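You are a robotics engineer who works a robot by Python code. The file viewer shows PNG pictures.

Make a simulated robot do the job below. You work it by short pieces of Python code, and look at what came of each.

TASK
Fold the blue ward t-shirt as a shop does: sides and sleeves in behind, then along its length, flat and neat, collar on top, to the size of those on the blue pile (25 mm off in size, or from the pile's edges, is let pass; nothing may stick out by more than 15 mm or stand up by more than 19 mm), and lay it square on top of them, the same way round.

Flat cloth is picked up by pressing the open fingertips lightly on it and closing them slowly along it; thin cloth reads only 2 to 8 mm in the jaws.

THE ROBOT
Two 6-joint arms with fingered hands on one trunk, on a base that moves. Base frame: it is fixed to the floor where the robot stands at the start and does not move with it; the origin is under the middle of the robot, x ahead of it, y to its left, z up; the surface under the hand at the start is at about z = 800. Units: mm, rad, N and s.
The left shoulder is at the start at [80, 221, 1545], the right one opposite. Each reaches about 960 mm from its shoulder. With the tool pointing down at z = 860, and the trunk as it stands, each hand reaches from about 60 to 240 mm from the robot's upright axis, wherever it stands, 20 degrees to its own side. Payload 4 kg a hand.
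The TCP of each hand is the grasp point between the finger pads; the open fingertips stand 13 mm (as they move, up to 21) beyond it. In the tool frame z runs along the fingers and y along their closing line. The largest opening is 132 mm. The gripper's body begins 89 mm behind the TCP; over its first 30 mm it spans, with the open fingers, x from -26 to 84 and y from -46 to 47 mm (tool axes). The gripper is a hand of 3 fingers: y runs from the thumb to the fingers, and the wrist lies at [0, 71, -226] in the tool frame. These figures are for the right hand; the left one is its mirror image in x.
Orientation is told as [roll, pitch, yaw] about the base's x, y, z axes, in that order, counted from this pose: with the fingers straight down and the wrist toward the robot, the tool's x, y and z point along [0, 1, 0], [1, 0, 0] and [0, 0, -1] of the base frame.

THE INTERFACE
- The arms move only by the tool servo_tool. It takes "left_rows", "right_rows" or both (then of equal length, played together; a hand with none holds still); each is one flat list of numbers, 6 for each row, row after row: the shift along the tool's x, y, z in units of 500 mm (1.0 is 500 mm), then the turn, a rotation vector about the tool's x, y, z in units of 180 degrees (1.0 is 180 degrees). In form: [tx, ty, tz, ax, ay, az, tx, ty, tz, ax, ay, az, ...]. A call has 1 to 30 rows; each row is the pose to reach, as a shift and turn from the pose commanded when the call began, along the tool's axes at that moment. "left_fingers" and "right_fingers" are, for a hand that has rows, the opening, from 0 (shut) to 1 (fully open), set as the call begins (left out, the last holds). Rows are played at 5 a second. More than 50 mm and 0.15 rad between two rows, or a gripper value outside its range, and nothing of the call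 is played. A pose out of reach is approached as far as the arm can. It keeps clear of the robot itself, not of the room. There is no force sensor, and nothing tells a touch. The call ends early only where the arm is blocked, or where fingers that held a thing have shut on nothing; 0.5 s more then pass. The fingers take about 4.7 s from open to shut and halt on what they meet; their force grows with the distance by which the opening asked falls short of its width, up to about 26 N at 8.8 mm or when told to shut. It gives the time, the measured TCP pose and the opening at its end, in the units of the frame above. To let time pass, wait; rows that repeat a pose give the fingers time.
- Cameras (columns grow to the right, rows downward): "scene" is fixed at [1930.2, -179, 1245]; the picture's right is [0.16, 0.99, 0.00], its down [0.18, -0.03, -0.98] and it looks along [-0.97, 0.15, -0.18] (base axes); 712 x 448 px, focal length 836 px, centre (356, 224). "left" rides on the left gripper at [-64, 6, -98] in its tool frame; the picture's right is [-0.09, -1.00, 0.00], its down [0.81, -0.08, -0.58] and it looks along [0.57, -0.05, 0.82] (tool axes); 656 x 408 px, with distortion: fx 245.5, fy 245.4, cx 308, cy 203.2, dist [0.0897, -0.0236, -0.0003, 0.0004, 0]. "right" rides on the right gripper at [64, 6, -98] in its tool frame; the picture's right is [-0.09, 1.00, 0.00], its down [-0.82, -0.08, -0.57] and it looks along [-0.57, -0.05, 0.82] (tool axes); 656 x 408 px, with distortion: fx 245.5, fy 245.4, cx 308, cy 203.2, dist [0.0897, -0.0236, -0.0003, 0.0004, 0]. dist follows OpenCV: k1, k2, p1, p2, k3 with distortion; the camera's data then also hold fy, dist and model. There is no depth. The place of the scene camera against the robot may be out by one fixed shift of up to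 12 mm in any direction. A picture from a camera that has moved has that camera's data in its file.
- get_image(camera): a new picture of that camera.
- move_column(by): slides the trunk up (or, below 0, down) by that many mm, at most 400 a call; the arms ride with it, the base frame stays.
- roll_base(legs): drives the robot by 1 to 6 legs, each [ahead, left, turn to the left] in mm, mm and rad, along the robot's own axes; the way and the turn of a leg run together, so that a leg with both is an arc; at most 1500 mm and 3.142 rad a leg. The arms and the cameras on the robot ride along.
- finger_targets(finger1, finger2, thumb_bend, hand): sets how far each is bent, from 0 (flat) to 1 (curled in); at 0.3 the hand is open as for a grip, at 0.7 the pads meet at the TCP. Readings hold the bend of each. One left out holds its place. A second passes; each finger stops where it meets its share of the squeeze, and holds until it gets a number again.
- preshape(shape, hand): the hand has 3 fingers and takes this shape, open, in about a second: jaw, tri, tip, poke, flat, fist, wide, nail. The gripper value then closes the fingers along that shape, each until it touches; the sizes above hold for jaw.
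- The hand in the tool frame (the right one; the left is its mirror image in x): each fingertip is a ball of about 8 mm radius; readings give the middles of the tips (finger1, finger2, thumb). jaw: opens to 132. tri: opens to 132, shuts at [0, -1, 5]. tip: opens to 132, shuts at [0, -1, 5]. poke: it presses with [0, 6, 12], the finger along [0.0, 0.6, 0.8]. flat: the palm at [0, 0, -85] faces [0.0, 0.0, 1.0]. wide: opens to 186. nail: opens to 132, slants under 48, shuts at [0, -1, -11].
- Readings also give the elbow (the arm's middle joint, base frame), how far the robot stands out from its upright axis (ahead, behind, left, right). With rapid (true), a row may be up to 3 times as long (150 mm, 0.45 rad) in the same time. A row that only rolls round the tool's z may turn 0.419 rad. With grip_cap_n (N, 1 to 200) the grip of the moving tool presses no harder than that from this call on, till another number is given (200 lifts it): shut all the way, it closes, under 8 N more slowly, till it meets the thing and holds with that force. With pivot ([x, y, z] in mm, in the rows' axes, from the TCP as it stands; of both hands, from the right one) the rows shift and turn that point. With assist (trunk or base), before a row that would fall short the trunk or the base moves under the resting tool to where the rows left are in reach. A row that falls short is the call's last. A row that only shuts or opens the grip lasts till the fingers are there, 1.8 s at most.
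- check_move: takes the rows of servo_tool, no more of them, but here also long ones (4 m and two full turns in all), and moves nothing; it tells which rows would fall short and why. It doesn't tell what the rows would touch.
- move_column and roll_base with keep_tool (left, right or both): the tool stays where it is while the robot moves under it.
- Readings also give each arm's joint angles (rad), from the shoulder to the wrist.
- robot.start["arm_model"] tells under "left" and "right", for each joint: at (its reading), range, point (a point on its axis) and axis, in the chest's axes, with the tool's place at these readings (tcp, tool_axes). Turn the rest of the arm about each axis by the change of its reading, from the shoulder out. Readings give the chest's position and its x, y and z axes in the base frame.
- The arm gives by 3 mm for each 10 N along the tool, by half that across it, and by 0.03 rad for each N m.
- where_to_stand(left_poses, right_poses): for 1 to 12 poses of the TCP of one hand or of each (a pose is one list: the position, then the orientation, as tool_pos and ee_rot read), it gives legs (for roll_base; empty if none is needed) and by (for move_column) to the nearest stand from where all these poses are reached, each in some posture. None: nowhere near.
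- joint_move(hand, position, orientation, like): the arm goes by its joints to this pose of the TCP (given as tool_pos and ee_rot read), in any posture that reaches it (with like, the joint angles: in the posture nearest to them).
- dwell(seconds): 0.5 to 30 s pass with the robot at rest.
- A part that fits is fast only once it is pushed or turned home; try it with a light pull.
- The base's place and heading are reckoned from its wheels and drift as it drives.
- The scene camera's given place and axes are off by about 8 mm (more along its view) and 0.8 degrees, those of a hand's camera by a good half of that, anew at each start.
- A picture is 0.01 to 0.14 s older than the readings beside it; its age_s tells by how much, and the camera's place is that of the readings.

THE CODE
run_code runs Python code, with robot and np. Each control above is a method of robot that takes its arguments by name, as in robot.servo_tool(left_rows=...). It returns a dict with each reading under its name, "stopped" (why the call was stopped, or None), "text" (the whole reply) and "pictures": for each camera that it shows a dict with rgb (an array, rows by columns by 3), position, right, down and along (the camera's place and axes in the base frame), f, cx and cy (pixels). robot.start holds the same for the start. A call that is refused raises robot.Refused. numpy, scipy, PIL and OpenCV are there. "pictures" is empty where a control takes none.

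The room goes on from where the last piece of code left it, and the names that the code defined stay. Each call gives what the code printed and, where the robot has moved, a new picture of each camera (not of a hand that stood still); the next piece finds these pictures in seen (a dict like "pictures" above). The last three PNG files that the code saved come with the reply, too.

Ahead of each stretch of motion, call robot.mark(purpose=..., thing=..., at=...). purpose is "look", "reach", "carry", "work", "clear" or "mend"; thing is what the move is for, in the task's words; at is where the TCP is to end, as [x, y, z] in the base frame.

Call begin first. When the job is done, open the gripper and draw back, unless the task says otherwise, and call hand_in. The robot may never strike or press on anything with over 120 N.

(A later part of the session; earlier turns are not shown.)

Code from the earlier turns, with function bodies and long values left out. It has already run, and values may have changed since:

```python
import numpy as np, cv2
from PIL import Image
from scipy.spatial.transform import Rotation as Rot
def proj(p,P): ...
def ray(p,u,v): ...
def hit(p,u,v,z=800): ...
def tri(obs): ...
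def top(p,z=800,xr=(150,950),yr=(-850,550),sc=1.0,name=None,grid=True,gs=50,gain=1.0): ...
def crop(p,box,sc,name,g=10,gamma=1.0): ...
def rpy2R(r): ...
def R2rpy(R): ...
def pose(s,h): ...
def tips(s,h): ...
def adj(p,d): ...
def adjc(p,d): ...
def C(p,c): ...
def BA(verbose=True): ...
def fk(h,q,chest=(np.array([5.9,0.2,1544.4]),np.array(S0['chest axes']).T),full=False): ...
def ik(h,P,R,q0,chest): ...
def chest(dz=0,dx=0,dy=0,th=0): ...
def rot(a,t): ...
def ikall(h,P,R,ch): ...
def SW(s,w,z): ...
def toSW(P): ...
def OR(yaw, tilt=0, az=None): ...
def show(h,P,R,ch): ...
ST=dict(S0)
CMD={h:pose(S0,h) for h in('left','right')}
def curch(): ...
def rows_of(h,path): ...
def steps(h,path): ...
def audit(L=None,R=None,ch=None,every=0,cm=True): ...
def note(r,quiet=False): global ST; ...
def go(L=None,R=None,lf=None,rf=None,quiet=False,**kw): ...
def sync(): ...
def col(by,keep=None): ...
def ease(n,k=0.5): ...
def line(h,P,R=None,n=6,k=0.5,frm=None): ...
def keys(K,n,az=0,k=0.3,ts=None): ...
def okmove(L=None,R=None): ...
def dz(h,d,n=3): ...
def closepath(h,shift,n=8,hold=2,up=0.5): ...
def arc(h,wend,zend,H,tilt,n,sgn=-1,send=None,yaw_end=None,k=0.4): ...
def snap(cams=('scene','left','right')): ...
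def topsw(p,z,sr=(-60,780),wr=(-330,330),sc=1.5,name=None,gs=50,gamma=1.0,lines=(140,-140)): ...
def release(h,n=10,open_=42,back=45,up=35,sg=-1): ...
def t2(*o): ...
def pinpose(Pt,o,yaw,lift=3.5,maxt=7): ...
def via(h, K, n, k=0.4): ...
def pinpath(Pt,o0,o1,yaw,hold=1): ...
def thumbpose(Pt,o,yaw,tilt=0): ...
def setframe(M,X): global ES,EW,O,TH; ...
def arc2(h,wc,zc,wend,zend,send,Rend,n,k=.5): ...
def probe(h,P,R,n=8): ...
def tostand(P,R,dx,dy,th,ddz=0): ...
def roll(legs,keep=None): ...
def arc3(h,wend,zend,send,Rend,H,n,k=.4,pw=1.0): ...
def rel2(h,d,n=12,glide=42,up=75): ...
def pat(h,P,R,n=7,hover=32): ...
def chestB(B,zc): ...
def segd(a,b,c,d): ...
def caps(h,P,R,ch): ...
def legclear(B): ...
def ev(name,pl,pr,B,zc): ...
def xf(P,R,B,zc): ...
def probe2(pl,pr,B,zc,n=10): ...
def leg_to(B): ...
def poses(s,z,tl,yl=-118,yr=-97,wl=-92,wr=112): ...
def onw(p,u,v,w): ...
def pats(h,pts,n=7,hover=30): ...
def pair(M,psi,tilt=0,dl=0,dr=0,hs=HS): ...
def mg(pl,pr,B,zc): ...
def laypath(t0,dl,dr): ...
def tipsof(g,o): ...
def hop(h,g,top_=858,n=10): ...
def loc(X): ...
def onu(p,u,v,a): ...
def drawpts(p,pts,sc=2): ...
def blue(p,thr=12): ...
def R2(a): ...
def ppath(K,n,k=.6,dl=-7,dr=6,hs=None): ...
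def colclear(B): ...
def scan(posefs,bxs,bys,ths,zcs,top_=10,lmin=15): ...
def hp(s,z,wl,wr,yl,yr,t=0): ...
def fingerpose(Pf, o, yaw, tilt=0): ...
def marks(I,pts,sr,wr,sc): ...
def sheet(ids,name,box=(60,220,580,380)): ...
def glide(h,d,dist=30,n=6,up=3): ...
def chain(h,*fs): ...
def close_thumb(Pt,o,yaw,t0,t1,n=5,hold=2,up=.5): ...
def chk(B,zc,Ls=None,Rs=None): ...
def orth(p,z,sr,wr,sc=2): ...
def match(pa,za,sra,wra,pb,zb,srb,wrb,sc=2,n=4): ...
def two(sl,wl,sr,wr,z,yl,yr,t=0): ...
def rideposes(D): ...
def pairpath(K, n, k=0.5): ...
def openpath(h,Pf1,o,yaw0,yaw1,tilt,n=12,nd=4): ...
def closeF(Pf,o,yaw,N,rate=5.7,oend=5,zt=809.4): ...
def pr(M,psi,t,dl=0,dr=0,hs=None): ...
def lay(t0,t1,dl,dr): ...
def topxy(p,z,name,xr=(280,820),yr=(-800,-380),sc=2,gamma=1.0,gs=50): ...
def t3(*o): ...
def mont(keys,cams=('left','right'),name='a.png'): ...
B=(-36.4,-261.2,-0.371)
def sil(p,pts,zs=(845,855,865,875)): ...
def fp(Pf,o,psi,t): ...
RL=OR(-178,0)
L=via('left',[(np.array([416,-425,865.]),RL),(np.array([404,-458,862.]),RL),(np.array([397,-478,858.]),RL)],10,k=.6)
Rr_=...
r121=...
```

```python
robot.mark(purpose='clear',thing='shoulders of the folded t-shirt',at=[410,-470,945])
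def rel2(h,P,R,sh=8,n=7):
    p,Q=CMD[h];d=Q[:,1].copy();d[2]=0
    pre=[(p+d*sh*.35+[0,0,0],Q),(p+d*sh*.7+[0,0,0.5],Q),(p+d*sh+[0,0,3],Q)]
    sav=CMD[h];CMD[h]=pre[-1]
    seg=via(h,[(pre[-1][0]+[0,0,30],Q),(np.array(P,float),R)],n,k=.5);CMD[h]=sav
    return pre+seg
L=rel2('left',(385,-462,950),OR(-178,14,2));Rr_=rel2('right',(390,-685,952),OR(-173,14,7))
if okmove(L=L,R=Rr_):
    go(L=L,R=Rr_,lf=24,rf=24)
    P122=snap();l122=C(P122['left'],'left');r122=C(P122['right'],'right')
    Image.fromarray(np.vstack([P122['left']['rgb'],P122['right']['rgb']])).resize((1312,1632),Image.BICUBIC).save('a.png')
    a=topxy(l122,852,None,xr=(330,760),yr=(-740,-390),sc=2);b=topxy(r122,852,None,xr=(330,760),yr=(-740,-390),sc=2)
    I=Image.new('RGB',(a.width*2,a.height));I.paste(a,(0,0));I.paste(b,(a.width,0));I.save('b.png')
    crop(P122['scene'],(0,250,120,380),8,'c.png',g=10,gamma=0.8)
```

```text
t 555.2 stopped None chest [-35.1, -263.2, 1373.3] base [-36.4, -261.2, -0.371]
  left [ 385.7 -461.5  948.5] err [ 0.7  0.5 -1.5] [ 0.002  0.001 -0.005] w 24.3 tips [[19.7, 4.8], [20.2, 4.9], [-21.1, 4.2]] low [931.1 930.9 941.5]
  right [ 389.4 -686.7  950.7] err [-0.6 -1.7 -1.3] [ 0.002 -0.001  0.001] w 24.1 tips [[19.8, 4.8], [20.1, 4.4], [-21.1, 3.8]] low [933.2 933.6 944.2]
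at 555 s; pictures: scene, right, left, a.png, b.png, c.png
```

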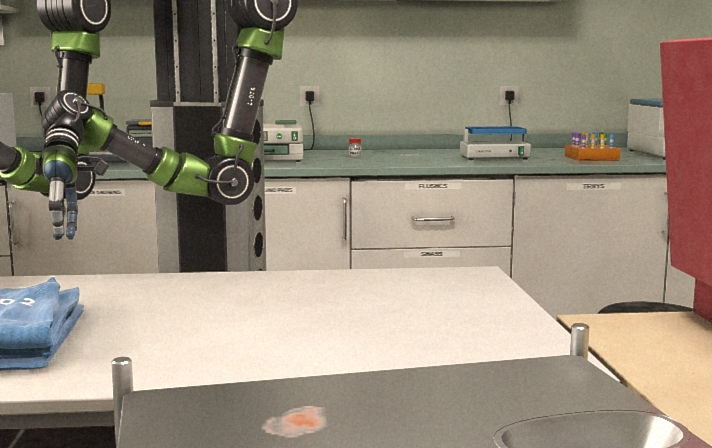

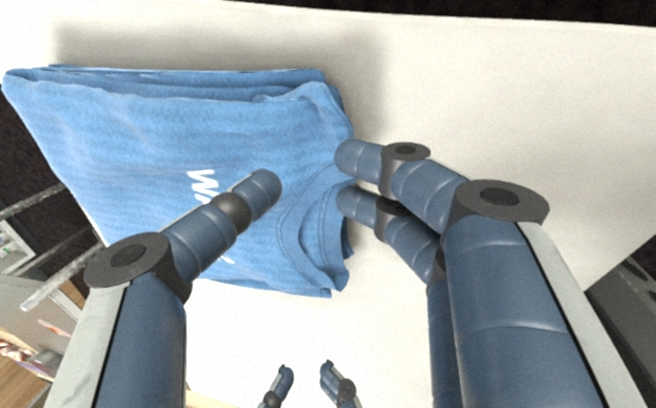

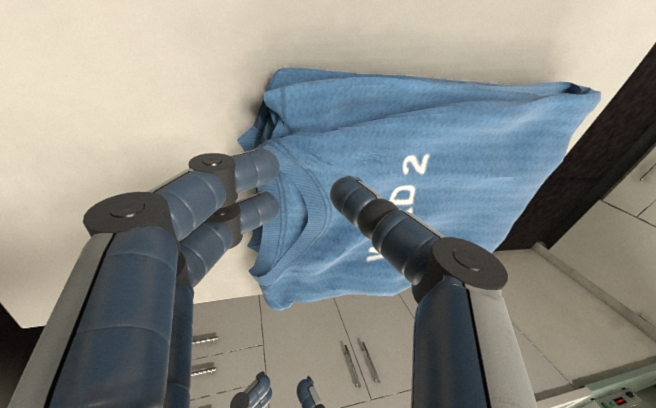

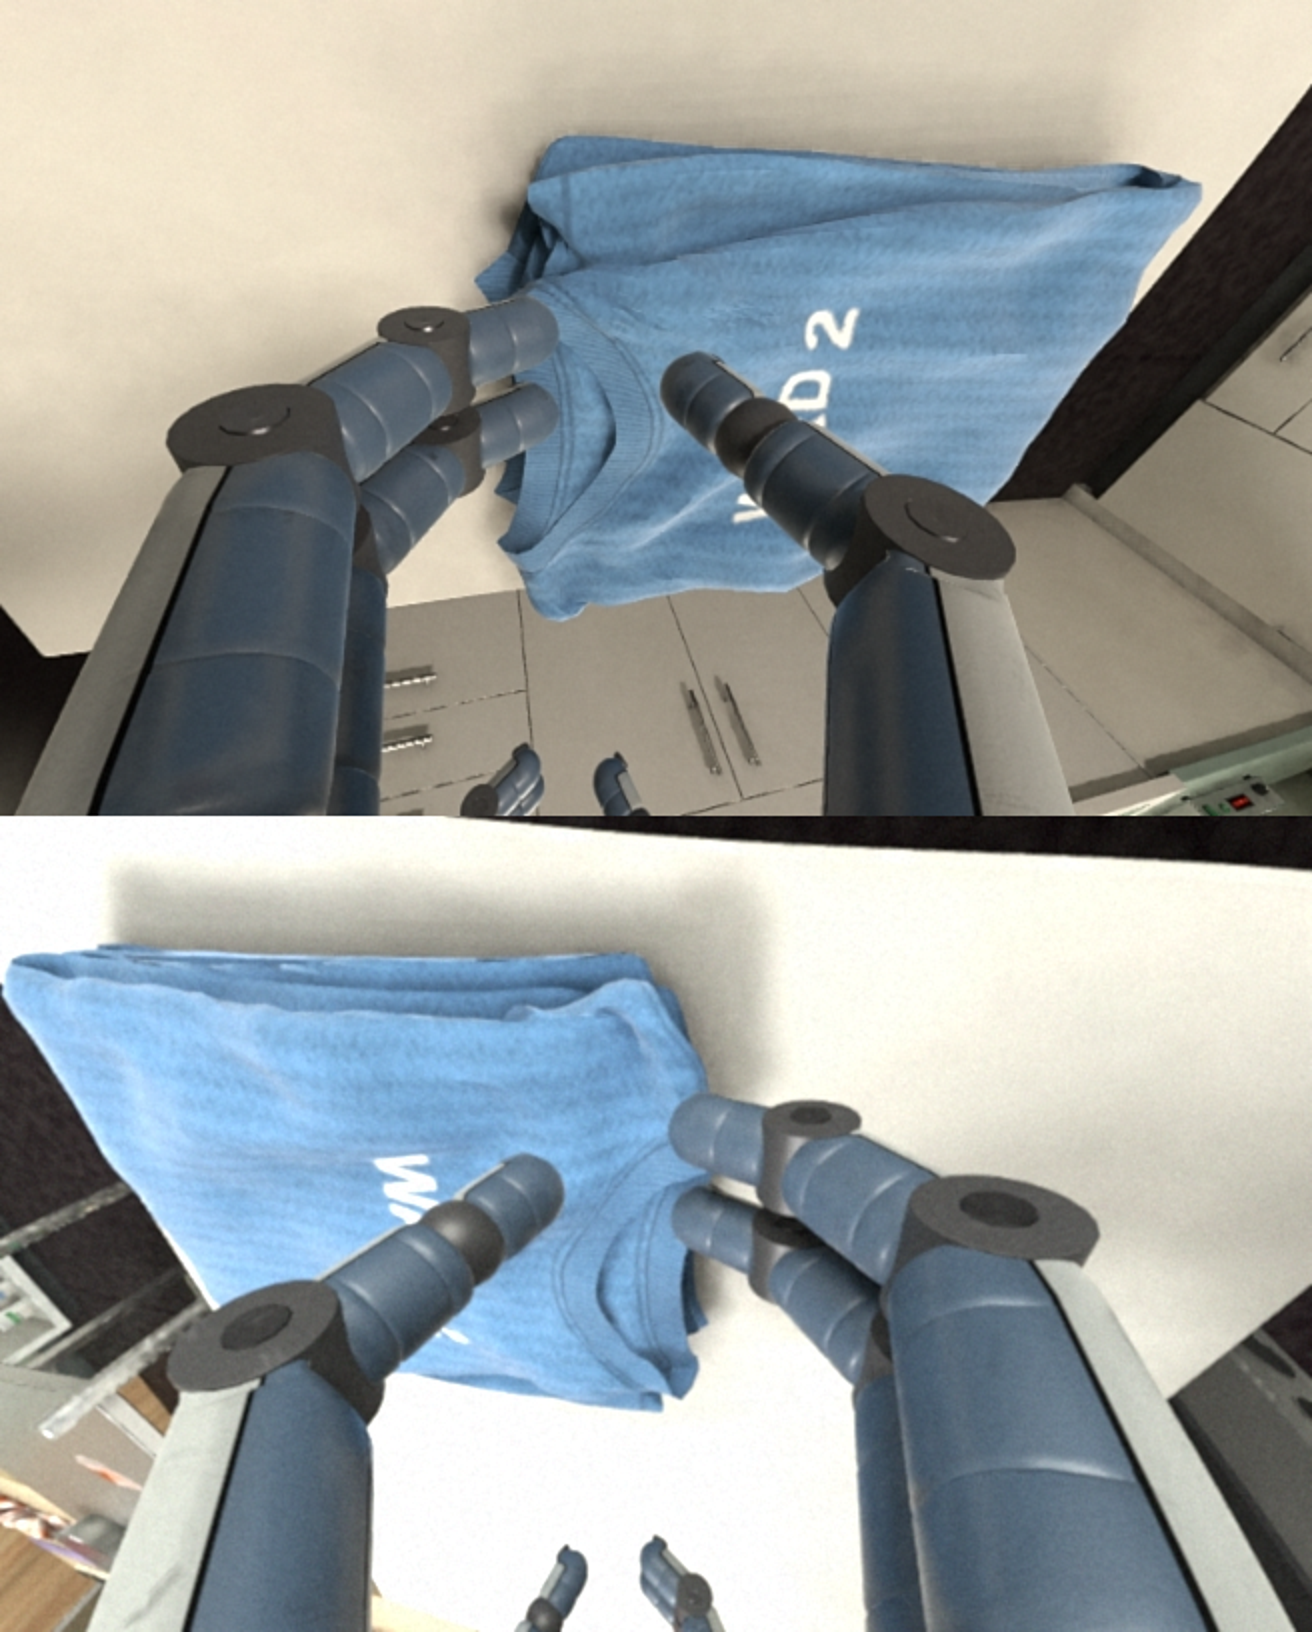

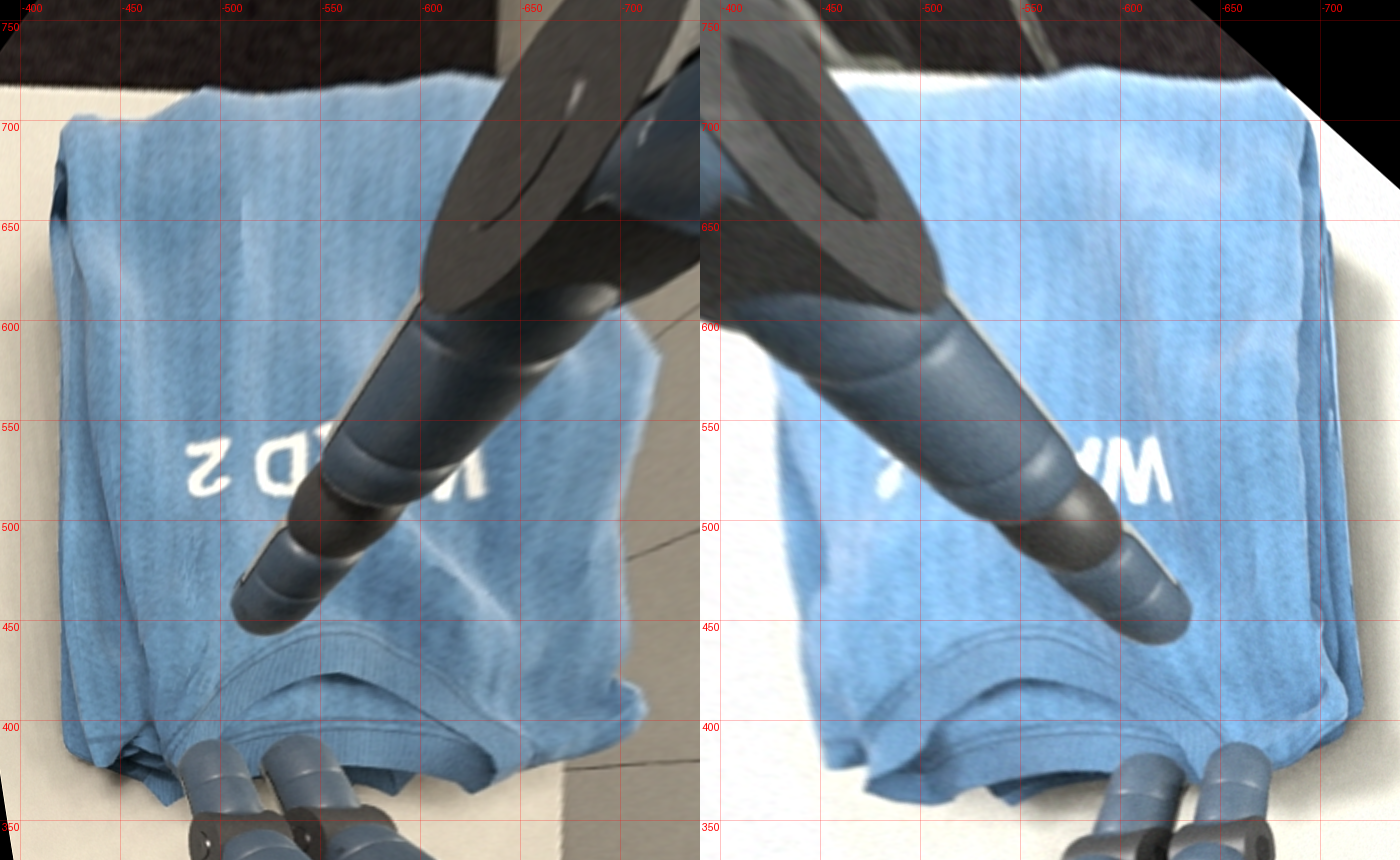

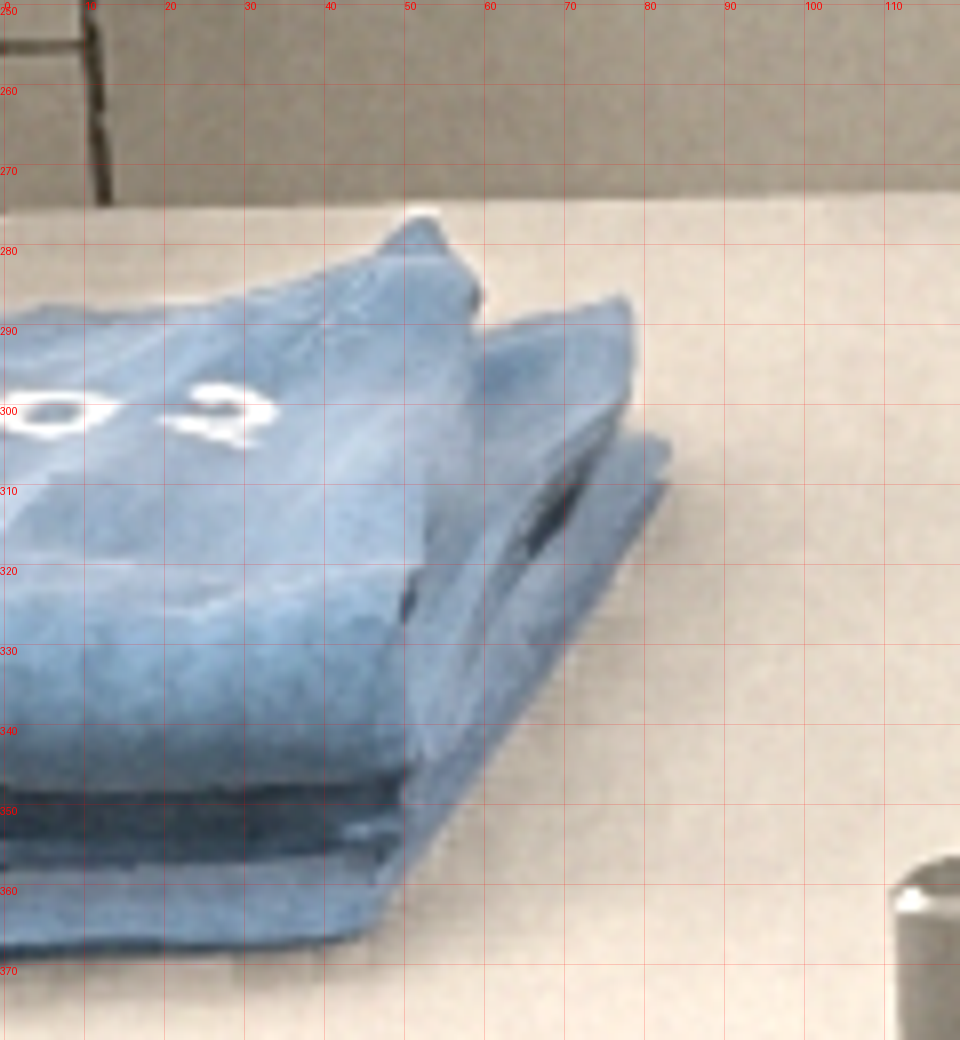

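```python
crop(l122,(230,55,400,215),7,'a.png',g=10,gamma=0.7)
crop(r122,(260,200,370,310),9,'b.png',g=10,gamma=1.5)
crop(r121,(270,320,370,400),10,'c.png',g=10,gamma=1.2)
```

```text
at 555 s; pictures: a.png, b.png, c.png
```

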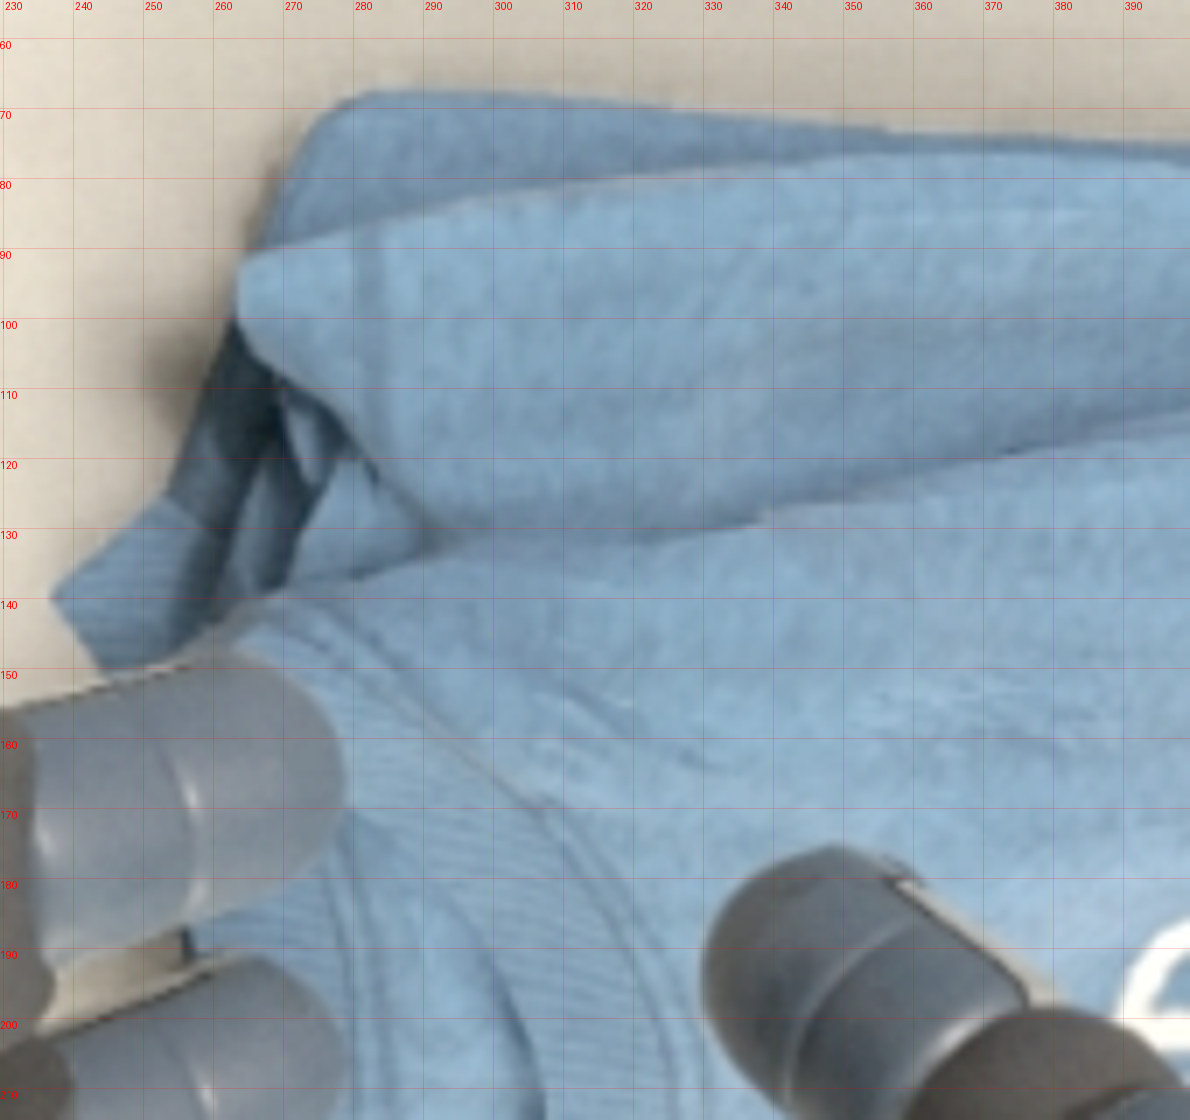

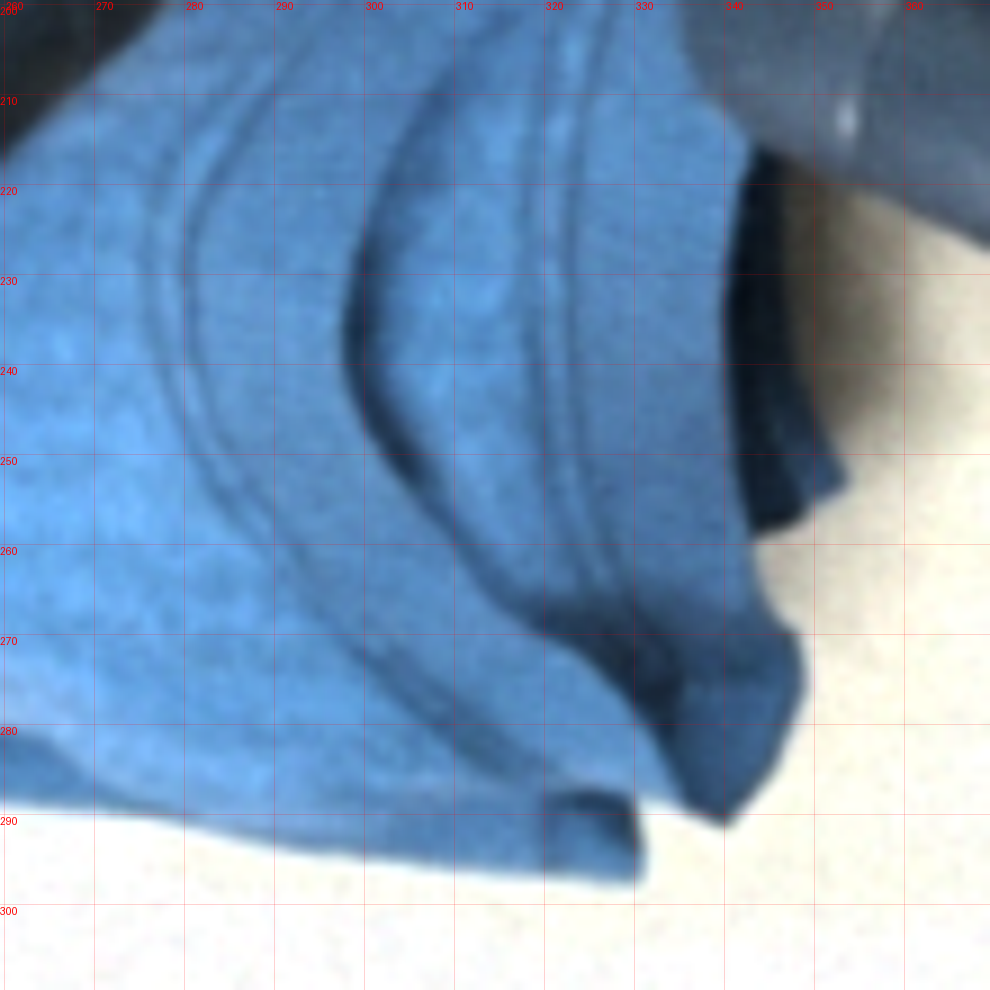

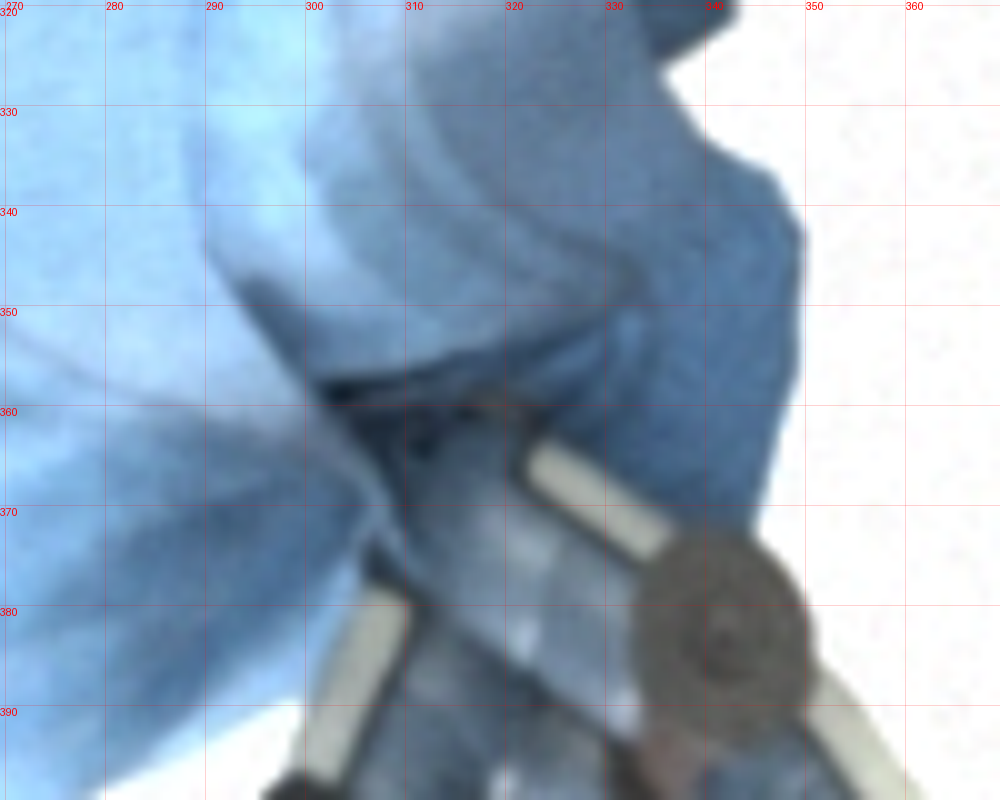

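```python
from scipy.optimize import least_squares
# lowest points of left digits seen in the scene (base frame point, pixel)
obs=[((717,-444.8,839.5),(26.5,351.3)),((484,-460.5,892.4),(50.5,275.2)),((422.5,-449.5,891.8),(66,266.5)),((397.9,-465,845.6),(61,288)),((420.5,-397,859.8),(97,282.5)),((459,-460,864.8),(55.5,286.3)),((402,-449,863.5),(69,278.3))]
s0=C(P122['scene'],'scene')
def sadj(p,d):
    q=dict(p);Rz=Rot.from_euler('z',d[2]).as_matrix();c=np.array([500,-450,0.])
    q['position']=Rz@(p['position']-c)+c+[d[0],d[1],d[3]]
    for k in('right','down','along'): q[k]=Rz@p[k]
    return q
f=lambda d:np.concatenate([proj(sadj(s0,d),P)-uv for P,uv in obs]+[[d[0]/15,d[3]/4,d[2]/0.03]])
sol=least_squares(f,[0,0,0,0]);SD=sol.x;print(SD,f(SD).round(1))
S=lambda P:sadj(C(P['scene'],'scene'),SD)
s122=S(P122)
print('crest',t3((s122,52,276.5),(r122,340,291)))
print('seam edge',t3((s122,59.5,286),(l122,268,139)))
print('hem corner',t3((s122,77.5,286.5),(l122,263,95),(r122,331,297)))
print('tip',[hit(r122,349,275,z).round().tolist() for z in (835,845,855)])
for uv in [(300,132),(340,127),(400,115),(470,101)]: print(uv,[hit(l122,*uv,z)[:2].round().tolist() for z in (845,855)])
```

```text
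[-13.498  18.504   0.038  -2.874] [ 0.1 -1.8  0.3 -0.2 -0.7  0.2  0.1  0.6  0.   0.5  0.   0.6  0.1  1.  -0.9 -0.7  1.3]
crest ([365.0, -487.0, 861.1], [[0.1, -0.3], [-0.1, -0.6]])
seam edge ([381.1, -472.5, 846.6], [[-0.6, -0.2], [-0.2, -1.3]])
hem corner ([376.3, -441.2, 843.1], [[-0.3, -0.0], [-1.4, -0.7], [-0.7, -0.1]])
tip [[357.0, -486.0, 835.0], [357.0, -499.0, 845.0], [358.0, -511.0, 855.0]]
(300, 132) [[408.0, -467.0], [405.0, -464.0]]
(340, 127) [[443.0, -462.0], [438.0, -459.0]]
(400, 115) [[497.0, -450.0], [490.0, -447.0]]
(470, 101) [[562.0, -436.0], [552.0, -434.0]]
at 555 s; pictures: none, as the robot has not moved
```

```python
TL=np.array([386,-488,851.])
gL=thumbpose(TL,34,-179,-26);print(gL[0],gL[0]+gL[1]@[0,25,5.2],mg(gL,CMD['right'],B,1373))
L=via('left',[(gL[0]+[-1,1,32],gL[1]),gL],8,k=.8)
if okmove(L=L):
    robot.mark(purpose='mend',thing='left shoulder of the folded t-shirt (rolled under)',at=gL[0].round().tolist())
    go(L=L,lf=34)
    P123=snap();l123=C(P123['left'],'left');r123=C(P123['right'],'right')
    crop(l123,(200,70,400,260),6,'a.png',g=0,gamma=0.75)
    crop(r123,(280,220,410,340),8,'b.png',g=0,gamma=1.3)
```

```text
[ 360.794 -488.44   843.377] [ 340.607 -488.792  827.744] (np.float64(0.5296067903022201), np.float64(0.44761473223771553), np.float64(19.341862998675396))
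t 557.3 stopped None chest [-35.5, -263.2, 1373.3] base [-36.4, -261.2, -0.371]
  left [ 361.1 -487.2  841.8] err [ 0.3  1.2 -1.6] [ 0.    -0.    -0.002] w 33.9 tips [[24.8, 5.7], [25.2, 5.3], [-25.8, 3.8]] low [817.8 818.  841.7]
  right [ 389.2 -686.7  950.9] err [-0.8 -1.7 -1.1] [ 0.    -0.004 -0.002] w 24.1 tips [[19.8, 4.8], [20.1, 4.4], [-21.1, 3.8]] low [933.4 933.7 944.4]
at 557 s; pictures: scene, left, a.png, b.png
```

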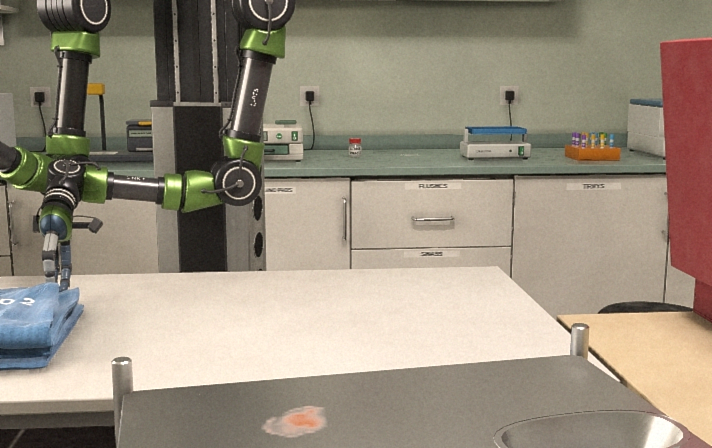

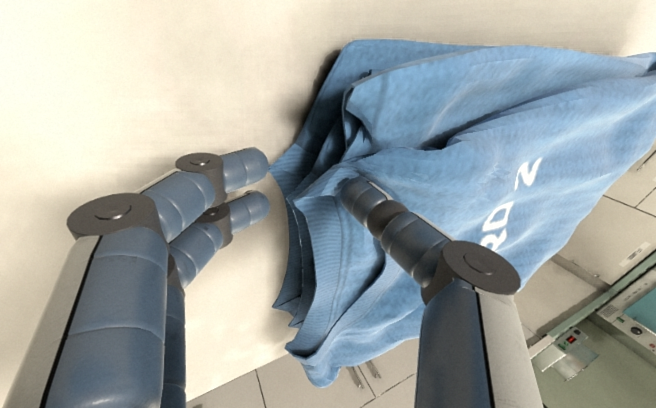

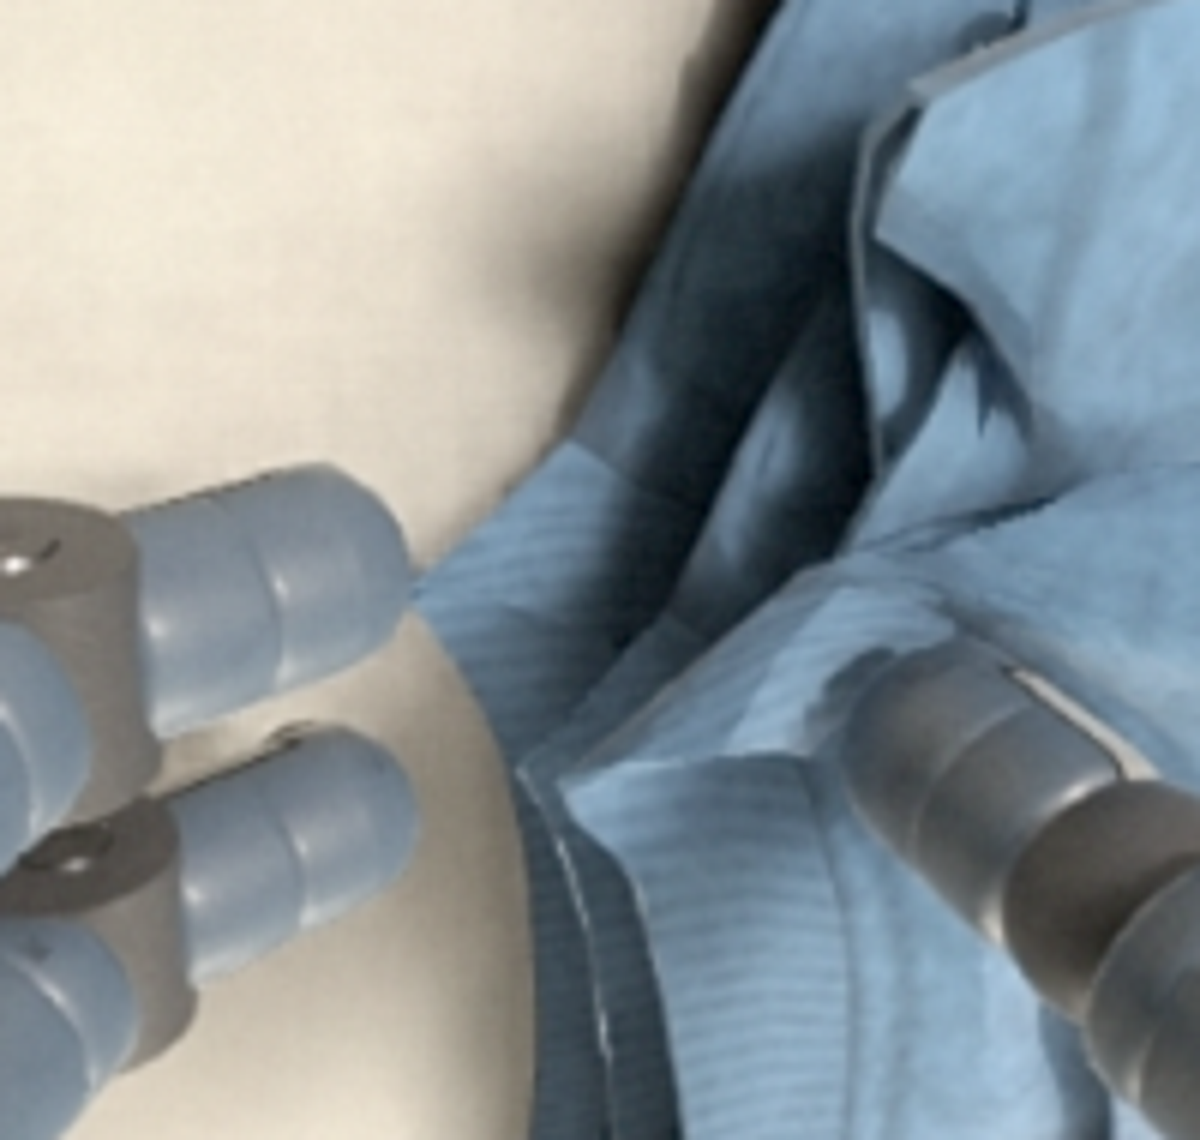

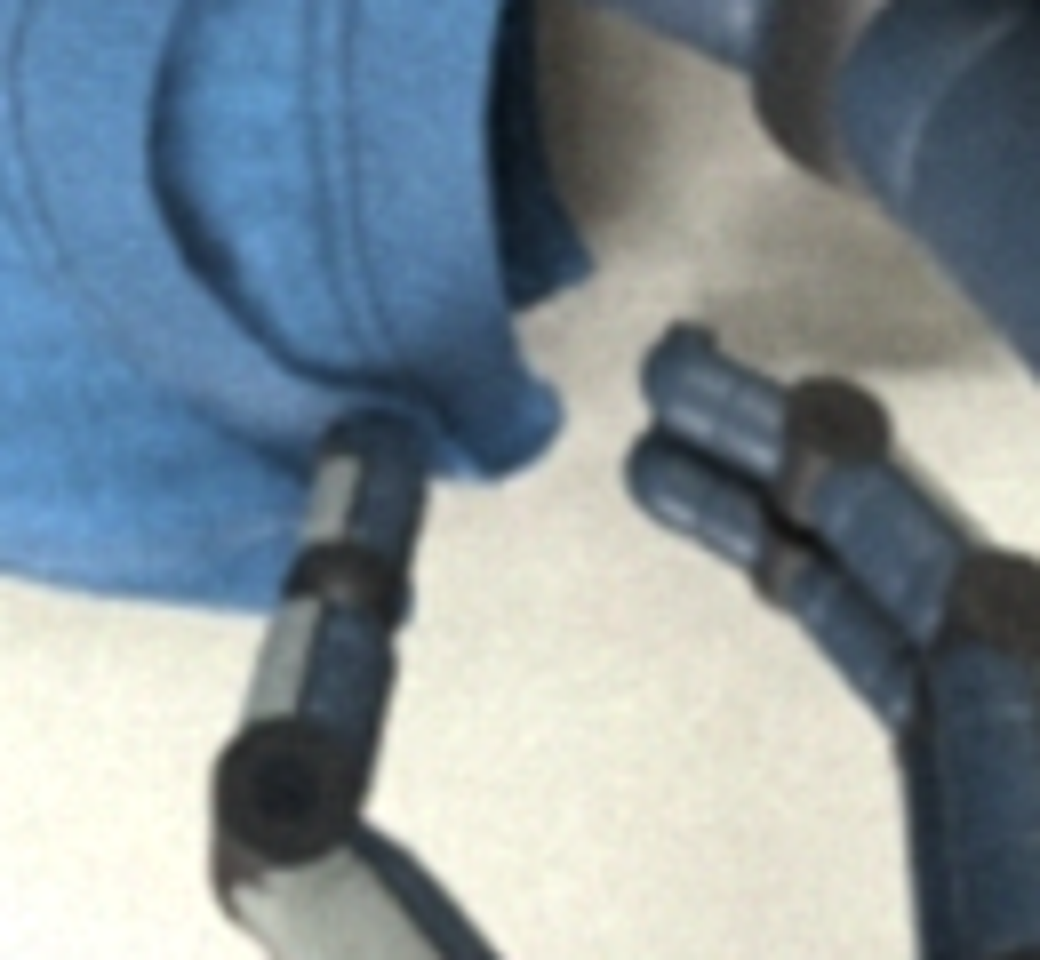

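```python
TL2=TL+[-1,0,0]
L=[thumbpose(TL2,o,-179,-t) for o,t in [(31,23),(26,22),(20,22),(14.5,22),(9,22),(3,22),(0,22),(0,22),(0,22)]]
gU=(np.array([378,-505,905.]),OR(-179,30,1))
L+=via_(L) if False else line('left',*gU,n=7,k=.6,frm=L[-1])
gR=(np.array([470,-712,945.]),OR(-172,16,30))
Rr_=line('right',*gR,n=16,k=.5)
print(mg(gU,gR,B,1373),mg((np.array([380,-540,852.]),OR(-179,30,1)),gR,B,1373))
if okmove(L=L,R=Rr_):
    go(L=L,R=Rr_,lf=0)
    P124=snap();l124=C(P124['left'],'left');r124=C(P124['right'],'right');s124=S(P124)
    Image.fromarray(np.vstack([P124['left']['rgb'],P124['right']['rgb']])).resize((1312,1632),Image.BICUBIC).save('a.png')
    crop(P124['scene'],(0,230,120,370),8,'c.png',g=10,gamma=0.8)
```

```text
(np.float64(0.49971897631964746), np.float64(0.4586656896750281), np.float64(9.561279587201)) (np.float64(0.5571123880274433), np.float64(0.4586656896750281), np.float64(-19.944474804258746))
t 561.0 stopped None chest [-35.1, -263.5, 1373.3] base [-36.4, -261.2, -0.371]
  left [ 377.8 -504.3  903.5] err [-0.2  0.7 -1.5] [ 0.002 -0.001 -0.003] w 0.0 tips [[3.0, 4.4], [0.8, 4.0], [-1.5, 1.4]] low [890.2 891.6 895. ]
  right [ 469.6 -713.   943.9] err [-0.4 -1.  -1.1] [-0.001  0.     0.007] w 24.1 tips [[19.8, 4.8], [20.1, 4.4], [-21.1, 3.8]] low [925.  927.8 937.7]
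at 561 s; pictures: scene, right, left, a.png, c.png
```

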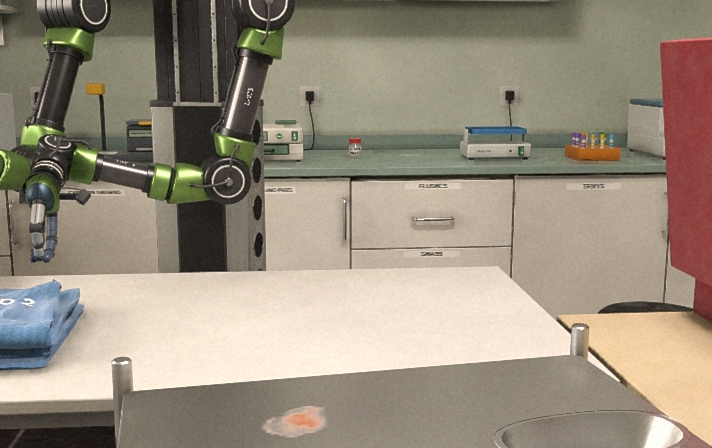

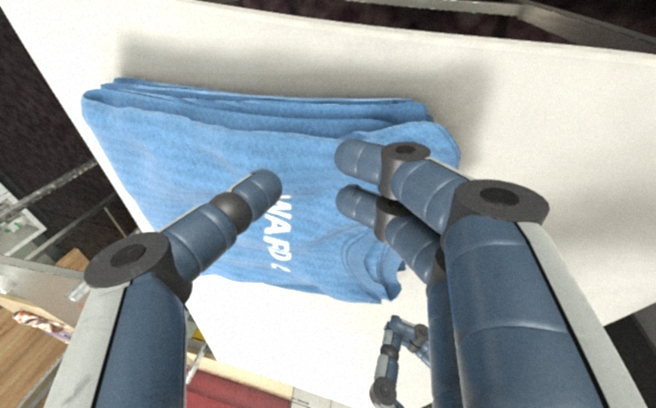

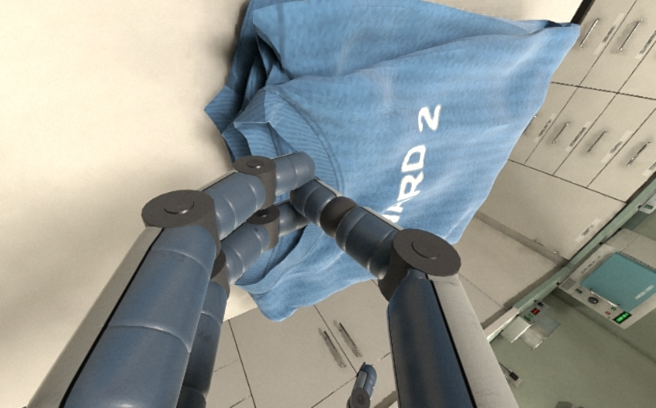

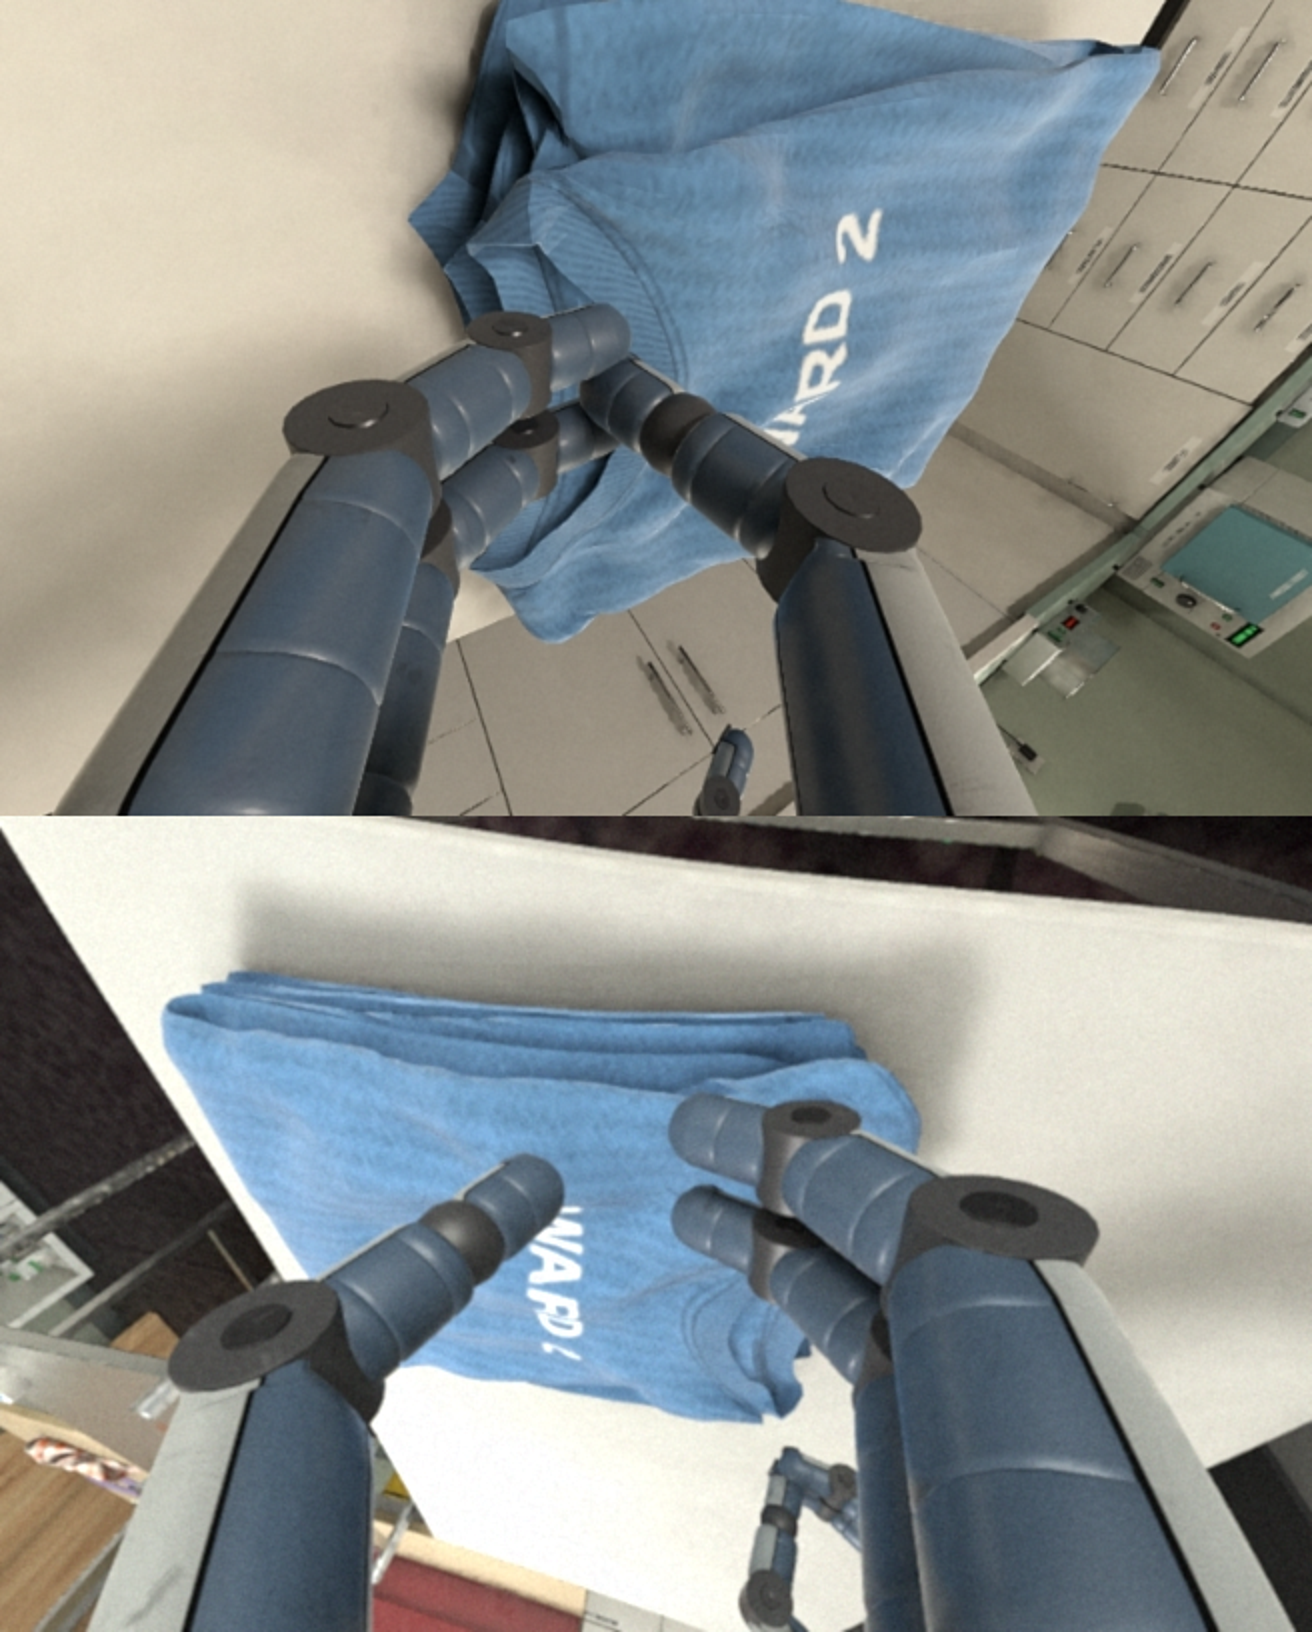

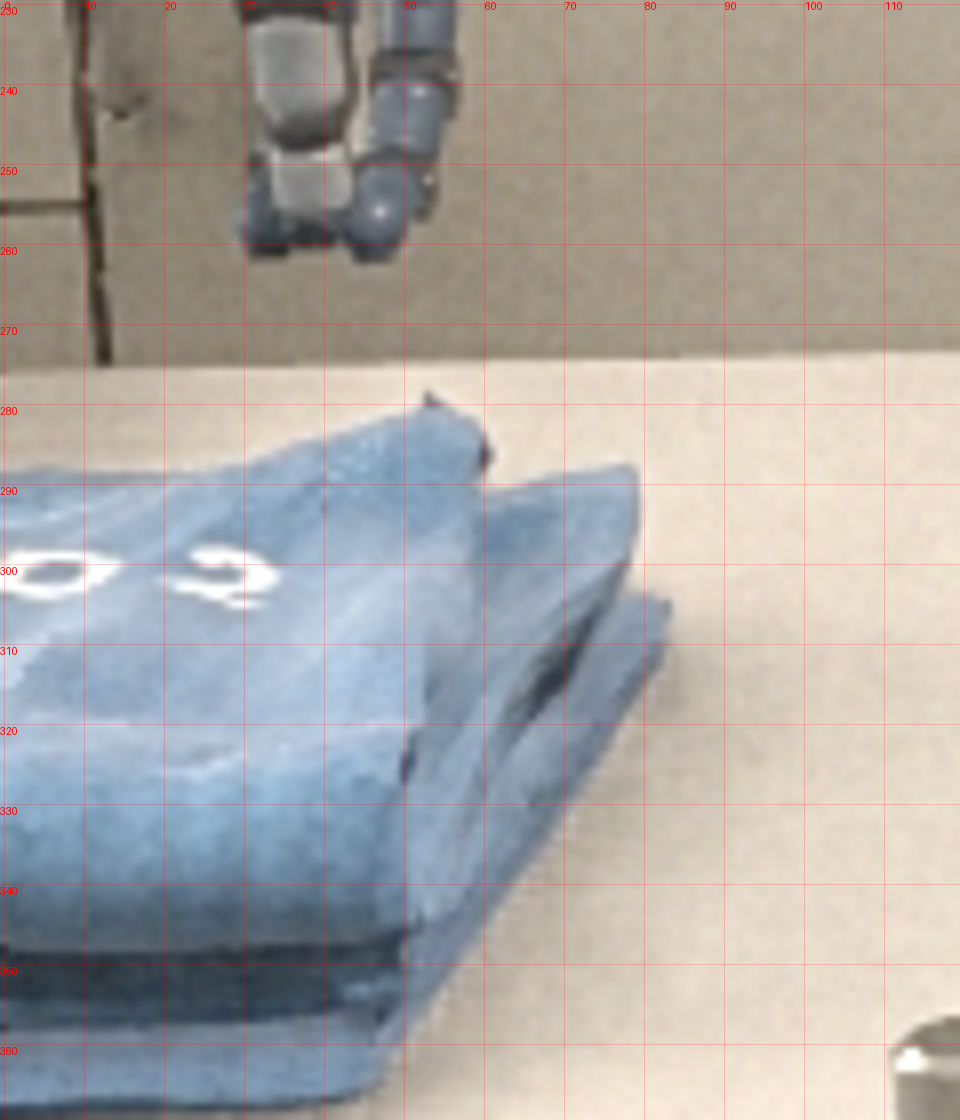

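```python
print('tip',t3((l124,233,123),(r124,401,284)),t3((l124,233,123),(l123,294,202)))
print('band corner',t3((l124,264,86),(l123,340,163)),t3((l124,264,86),(s124,60,286)))
print('crest',t3((l124,268,122),(s124,53,279)))
print(ST['left_elbow'],ST['right_elbow'])
for t in (40,45):
 for psi in (-179,170):
  for gR in [CMD['right'],(np.array([640,-700,935.]),OR(-172,18,8)),(np.array([500,-770,940.]),OR(-172,14,8)),(np.array([560,-740,940.]),OR(-172,14,8)),(np.array([420,-790,950.]),OR(-172,14,8))]:
    print(t,psi,gR[0],[np.round(mg((np.array(P,float),OR(psi,t,psi+180)),gR,B,1373),2).tolist() for P in[(345,-488,850),(380,-505,905),(380,-540,852)]])
a=caps('left',np.array([345,-488,850.]),OR(-179,45,1),chestB(B,1373));print([(c[0].round(),c[1].round(),c[2]) for c in a[2]])
```

```text
tip ([363.8, -491.4, 837.0], [[-3.2, 1.3], [-1.6, 0.1]]) ([362.1, -492.2, 837.6], [[-5.6, 3.0], [6.6, -3.5]])
band corner ([381.7, -471.6, 840.8], [[-3.5, 3.4], [4.6, -3.5]]) ([381.8, -469.6, 846.2], [[0.4, 1.7], [0.4, 0.1]])
crest ([378.3, -483.3, 859.2], [[-0.3, -1.0], [-0.4, -0.1]])
[135.0, -173.0, 1008.0] [77.0, -574.0, 1024.0]
40 -179 [ 470. -712.  945.] [[0.47, 0.46, -5.7], [0.52, 0.46, -7.51], [0.55, 0.46, -21.54]]
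40 -179 [ 640. -700.  935.] [[0.47, 0.51, 30.12], [0.52, 0.51, -24.4], [0.55, 0.51, -5.87]]
40 -179 [ 500. -770.  940.] [[0.47, 0.57, 8.79], [0.52, 0.57, -5.03], [0.55, 0.57, -11.56]]
40 -179 [ 560. -740.  940.] [[0.47, 0.52, 11.43], [0.52, 0.52, -22.4], [0.55, 0.52, -19.56]]
40 -179 [ 420. -790.  950.] [[0.47, 0.61, 15.26], [0.52, 0.61, 21.74], [0.55, 0.61, 6.69]]
40 170 [ 470. -712.  945.] [[0.67, 0.46, 25.44], [0.72, 0.46, 26.01], [0.75, 0.46, 6.93]]
40 170 [ 640. -700.  935.] [[0.67, 0.51, 56.47], [0.72, 0.51, 8.91], [0.75, 0.51, 13.87]]
40 170 [ 500. -770.  940.] [[0.67, 0.57, 42.34], [0.72, 0.57, 27.99], [0.75, 0.57, 13.52]]
40 170 [ 560. -740.  940.] [[0.67, 0.52, 43.32], [0.72, 0.52, 13.46], [0.75, 0.52, 5.61]]
40 170 [ 420. -790.  950.] [[0.67, 0.61, 46.55], [0.72, 0.61, 49.13], [0.75, 0.61, 32.08]]
45 -179 [ 470. -712.  945.] [[0.46, 0.46, -3.04], [0.52, 0.46, -12.4], [0.53, 0.46, -16.28]]
45 -179 [ 640. -700.  935.] [[0.46, 0.51, 46.04], [0.52, 0.51, -12.65], [0.53, 0.51, 11.45]]
45 -179 [ 500. -770.  940.] [[0.46, 0.57, 15.64], [0.52, 0.57, -8.57], [0.53, 0.57, -6.82]]
45 -179 [ 560. -740.  940.] [[0.46, 0.52, 23.05], [0.52, 0.52, -19.54], [0.53, 0.52, -8.16]]
45 -179 [ 420. -790.  950.] [[0.46, 0.61, 16.25], [0.52, 0.61, 13.69], [0.53, 0.61, 8.04]]
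45 170 [ 470. -712.  945.] [[0.66, 0.46, 28.98], [0.73, 0.46, 20.63], [0.74, 0.46, 10.71]]
45 170 [ 640. -700.  935.] [[0.66, 0.51, 71.41], [0.73, 0.51, 19.32], [0.74, 0.51, 29.82]]
45 170 [ 500. -770.  940.] [[0.66, 0.57, 49.36], [0.73, 0.57, 26.79], [0.74, 0.57, 18.56]]
45 170 [ 560. -740.  940.] [[0.66, 0.52, 54.26], [0.73, 0.52, 17.18], [0.74, 0.52, 16.04]]
45 170 [ 420. -790.  950.] [[0.66, 0.61, 48.83], [0.73, 0.61, 43.35], [0.74, 0.61, 31.45]]
[(array([ 116.,  -84., 1373.]), array([ 120., -148., 1002.]), 55), (array([ 120., -148., 1002.]), array([ 124., -257.,  963.]), 52), (array([ 124., -257.,  963.]), array([ 133., -489.,  961.]), 45), (array([ 133., -489.,  961.]), array([ 133., -489.,  961.]), 68), (array([ 203., -488.,  955.]), array([ 274., -489.,  921.]), 45), (array([ 274., -489.,  921.]), array([ 345., -488.,  850.]), 30), (array([ 265., -419.,  920.]), array([ 265., -419.,  920.]), 25)]
at 561 s; pictures: none, as the robot has not moved
```

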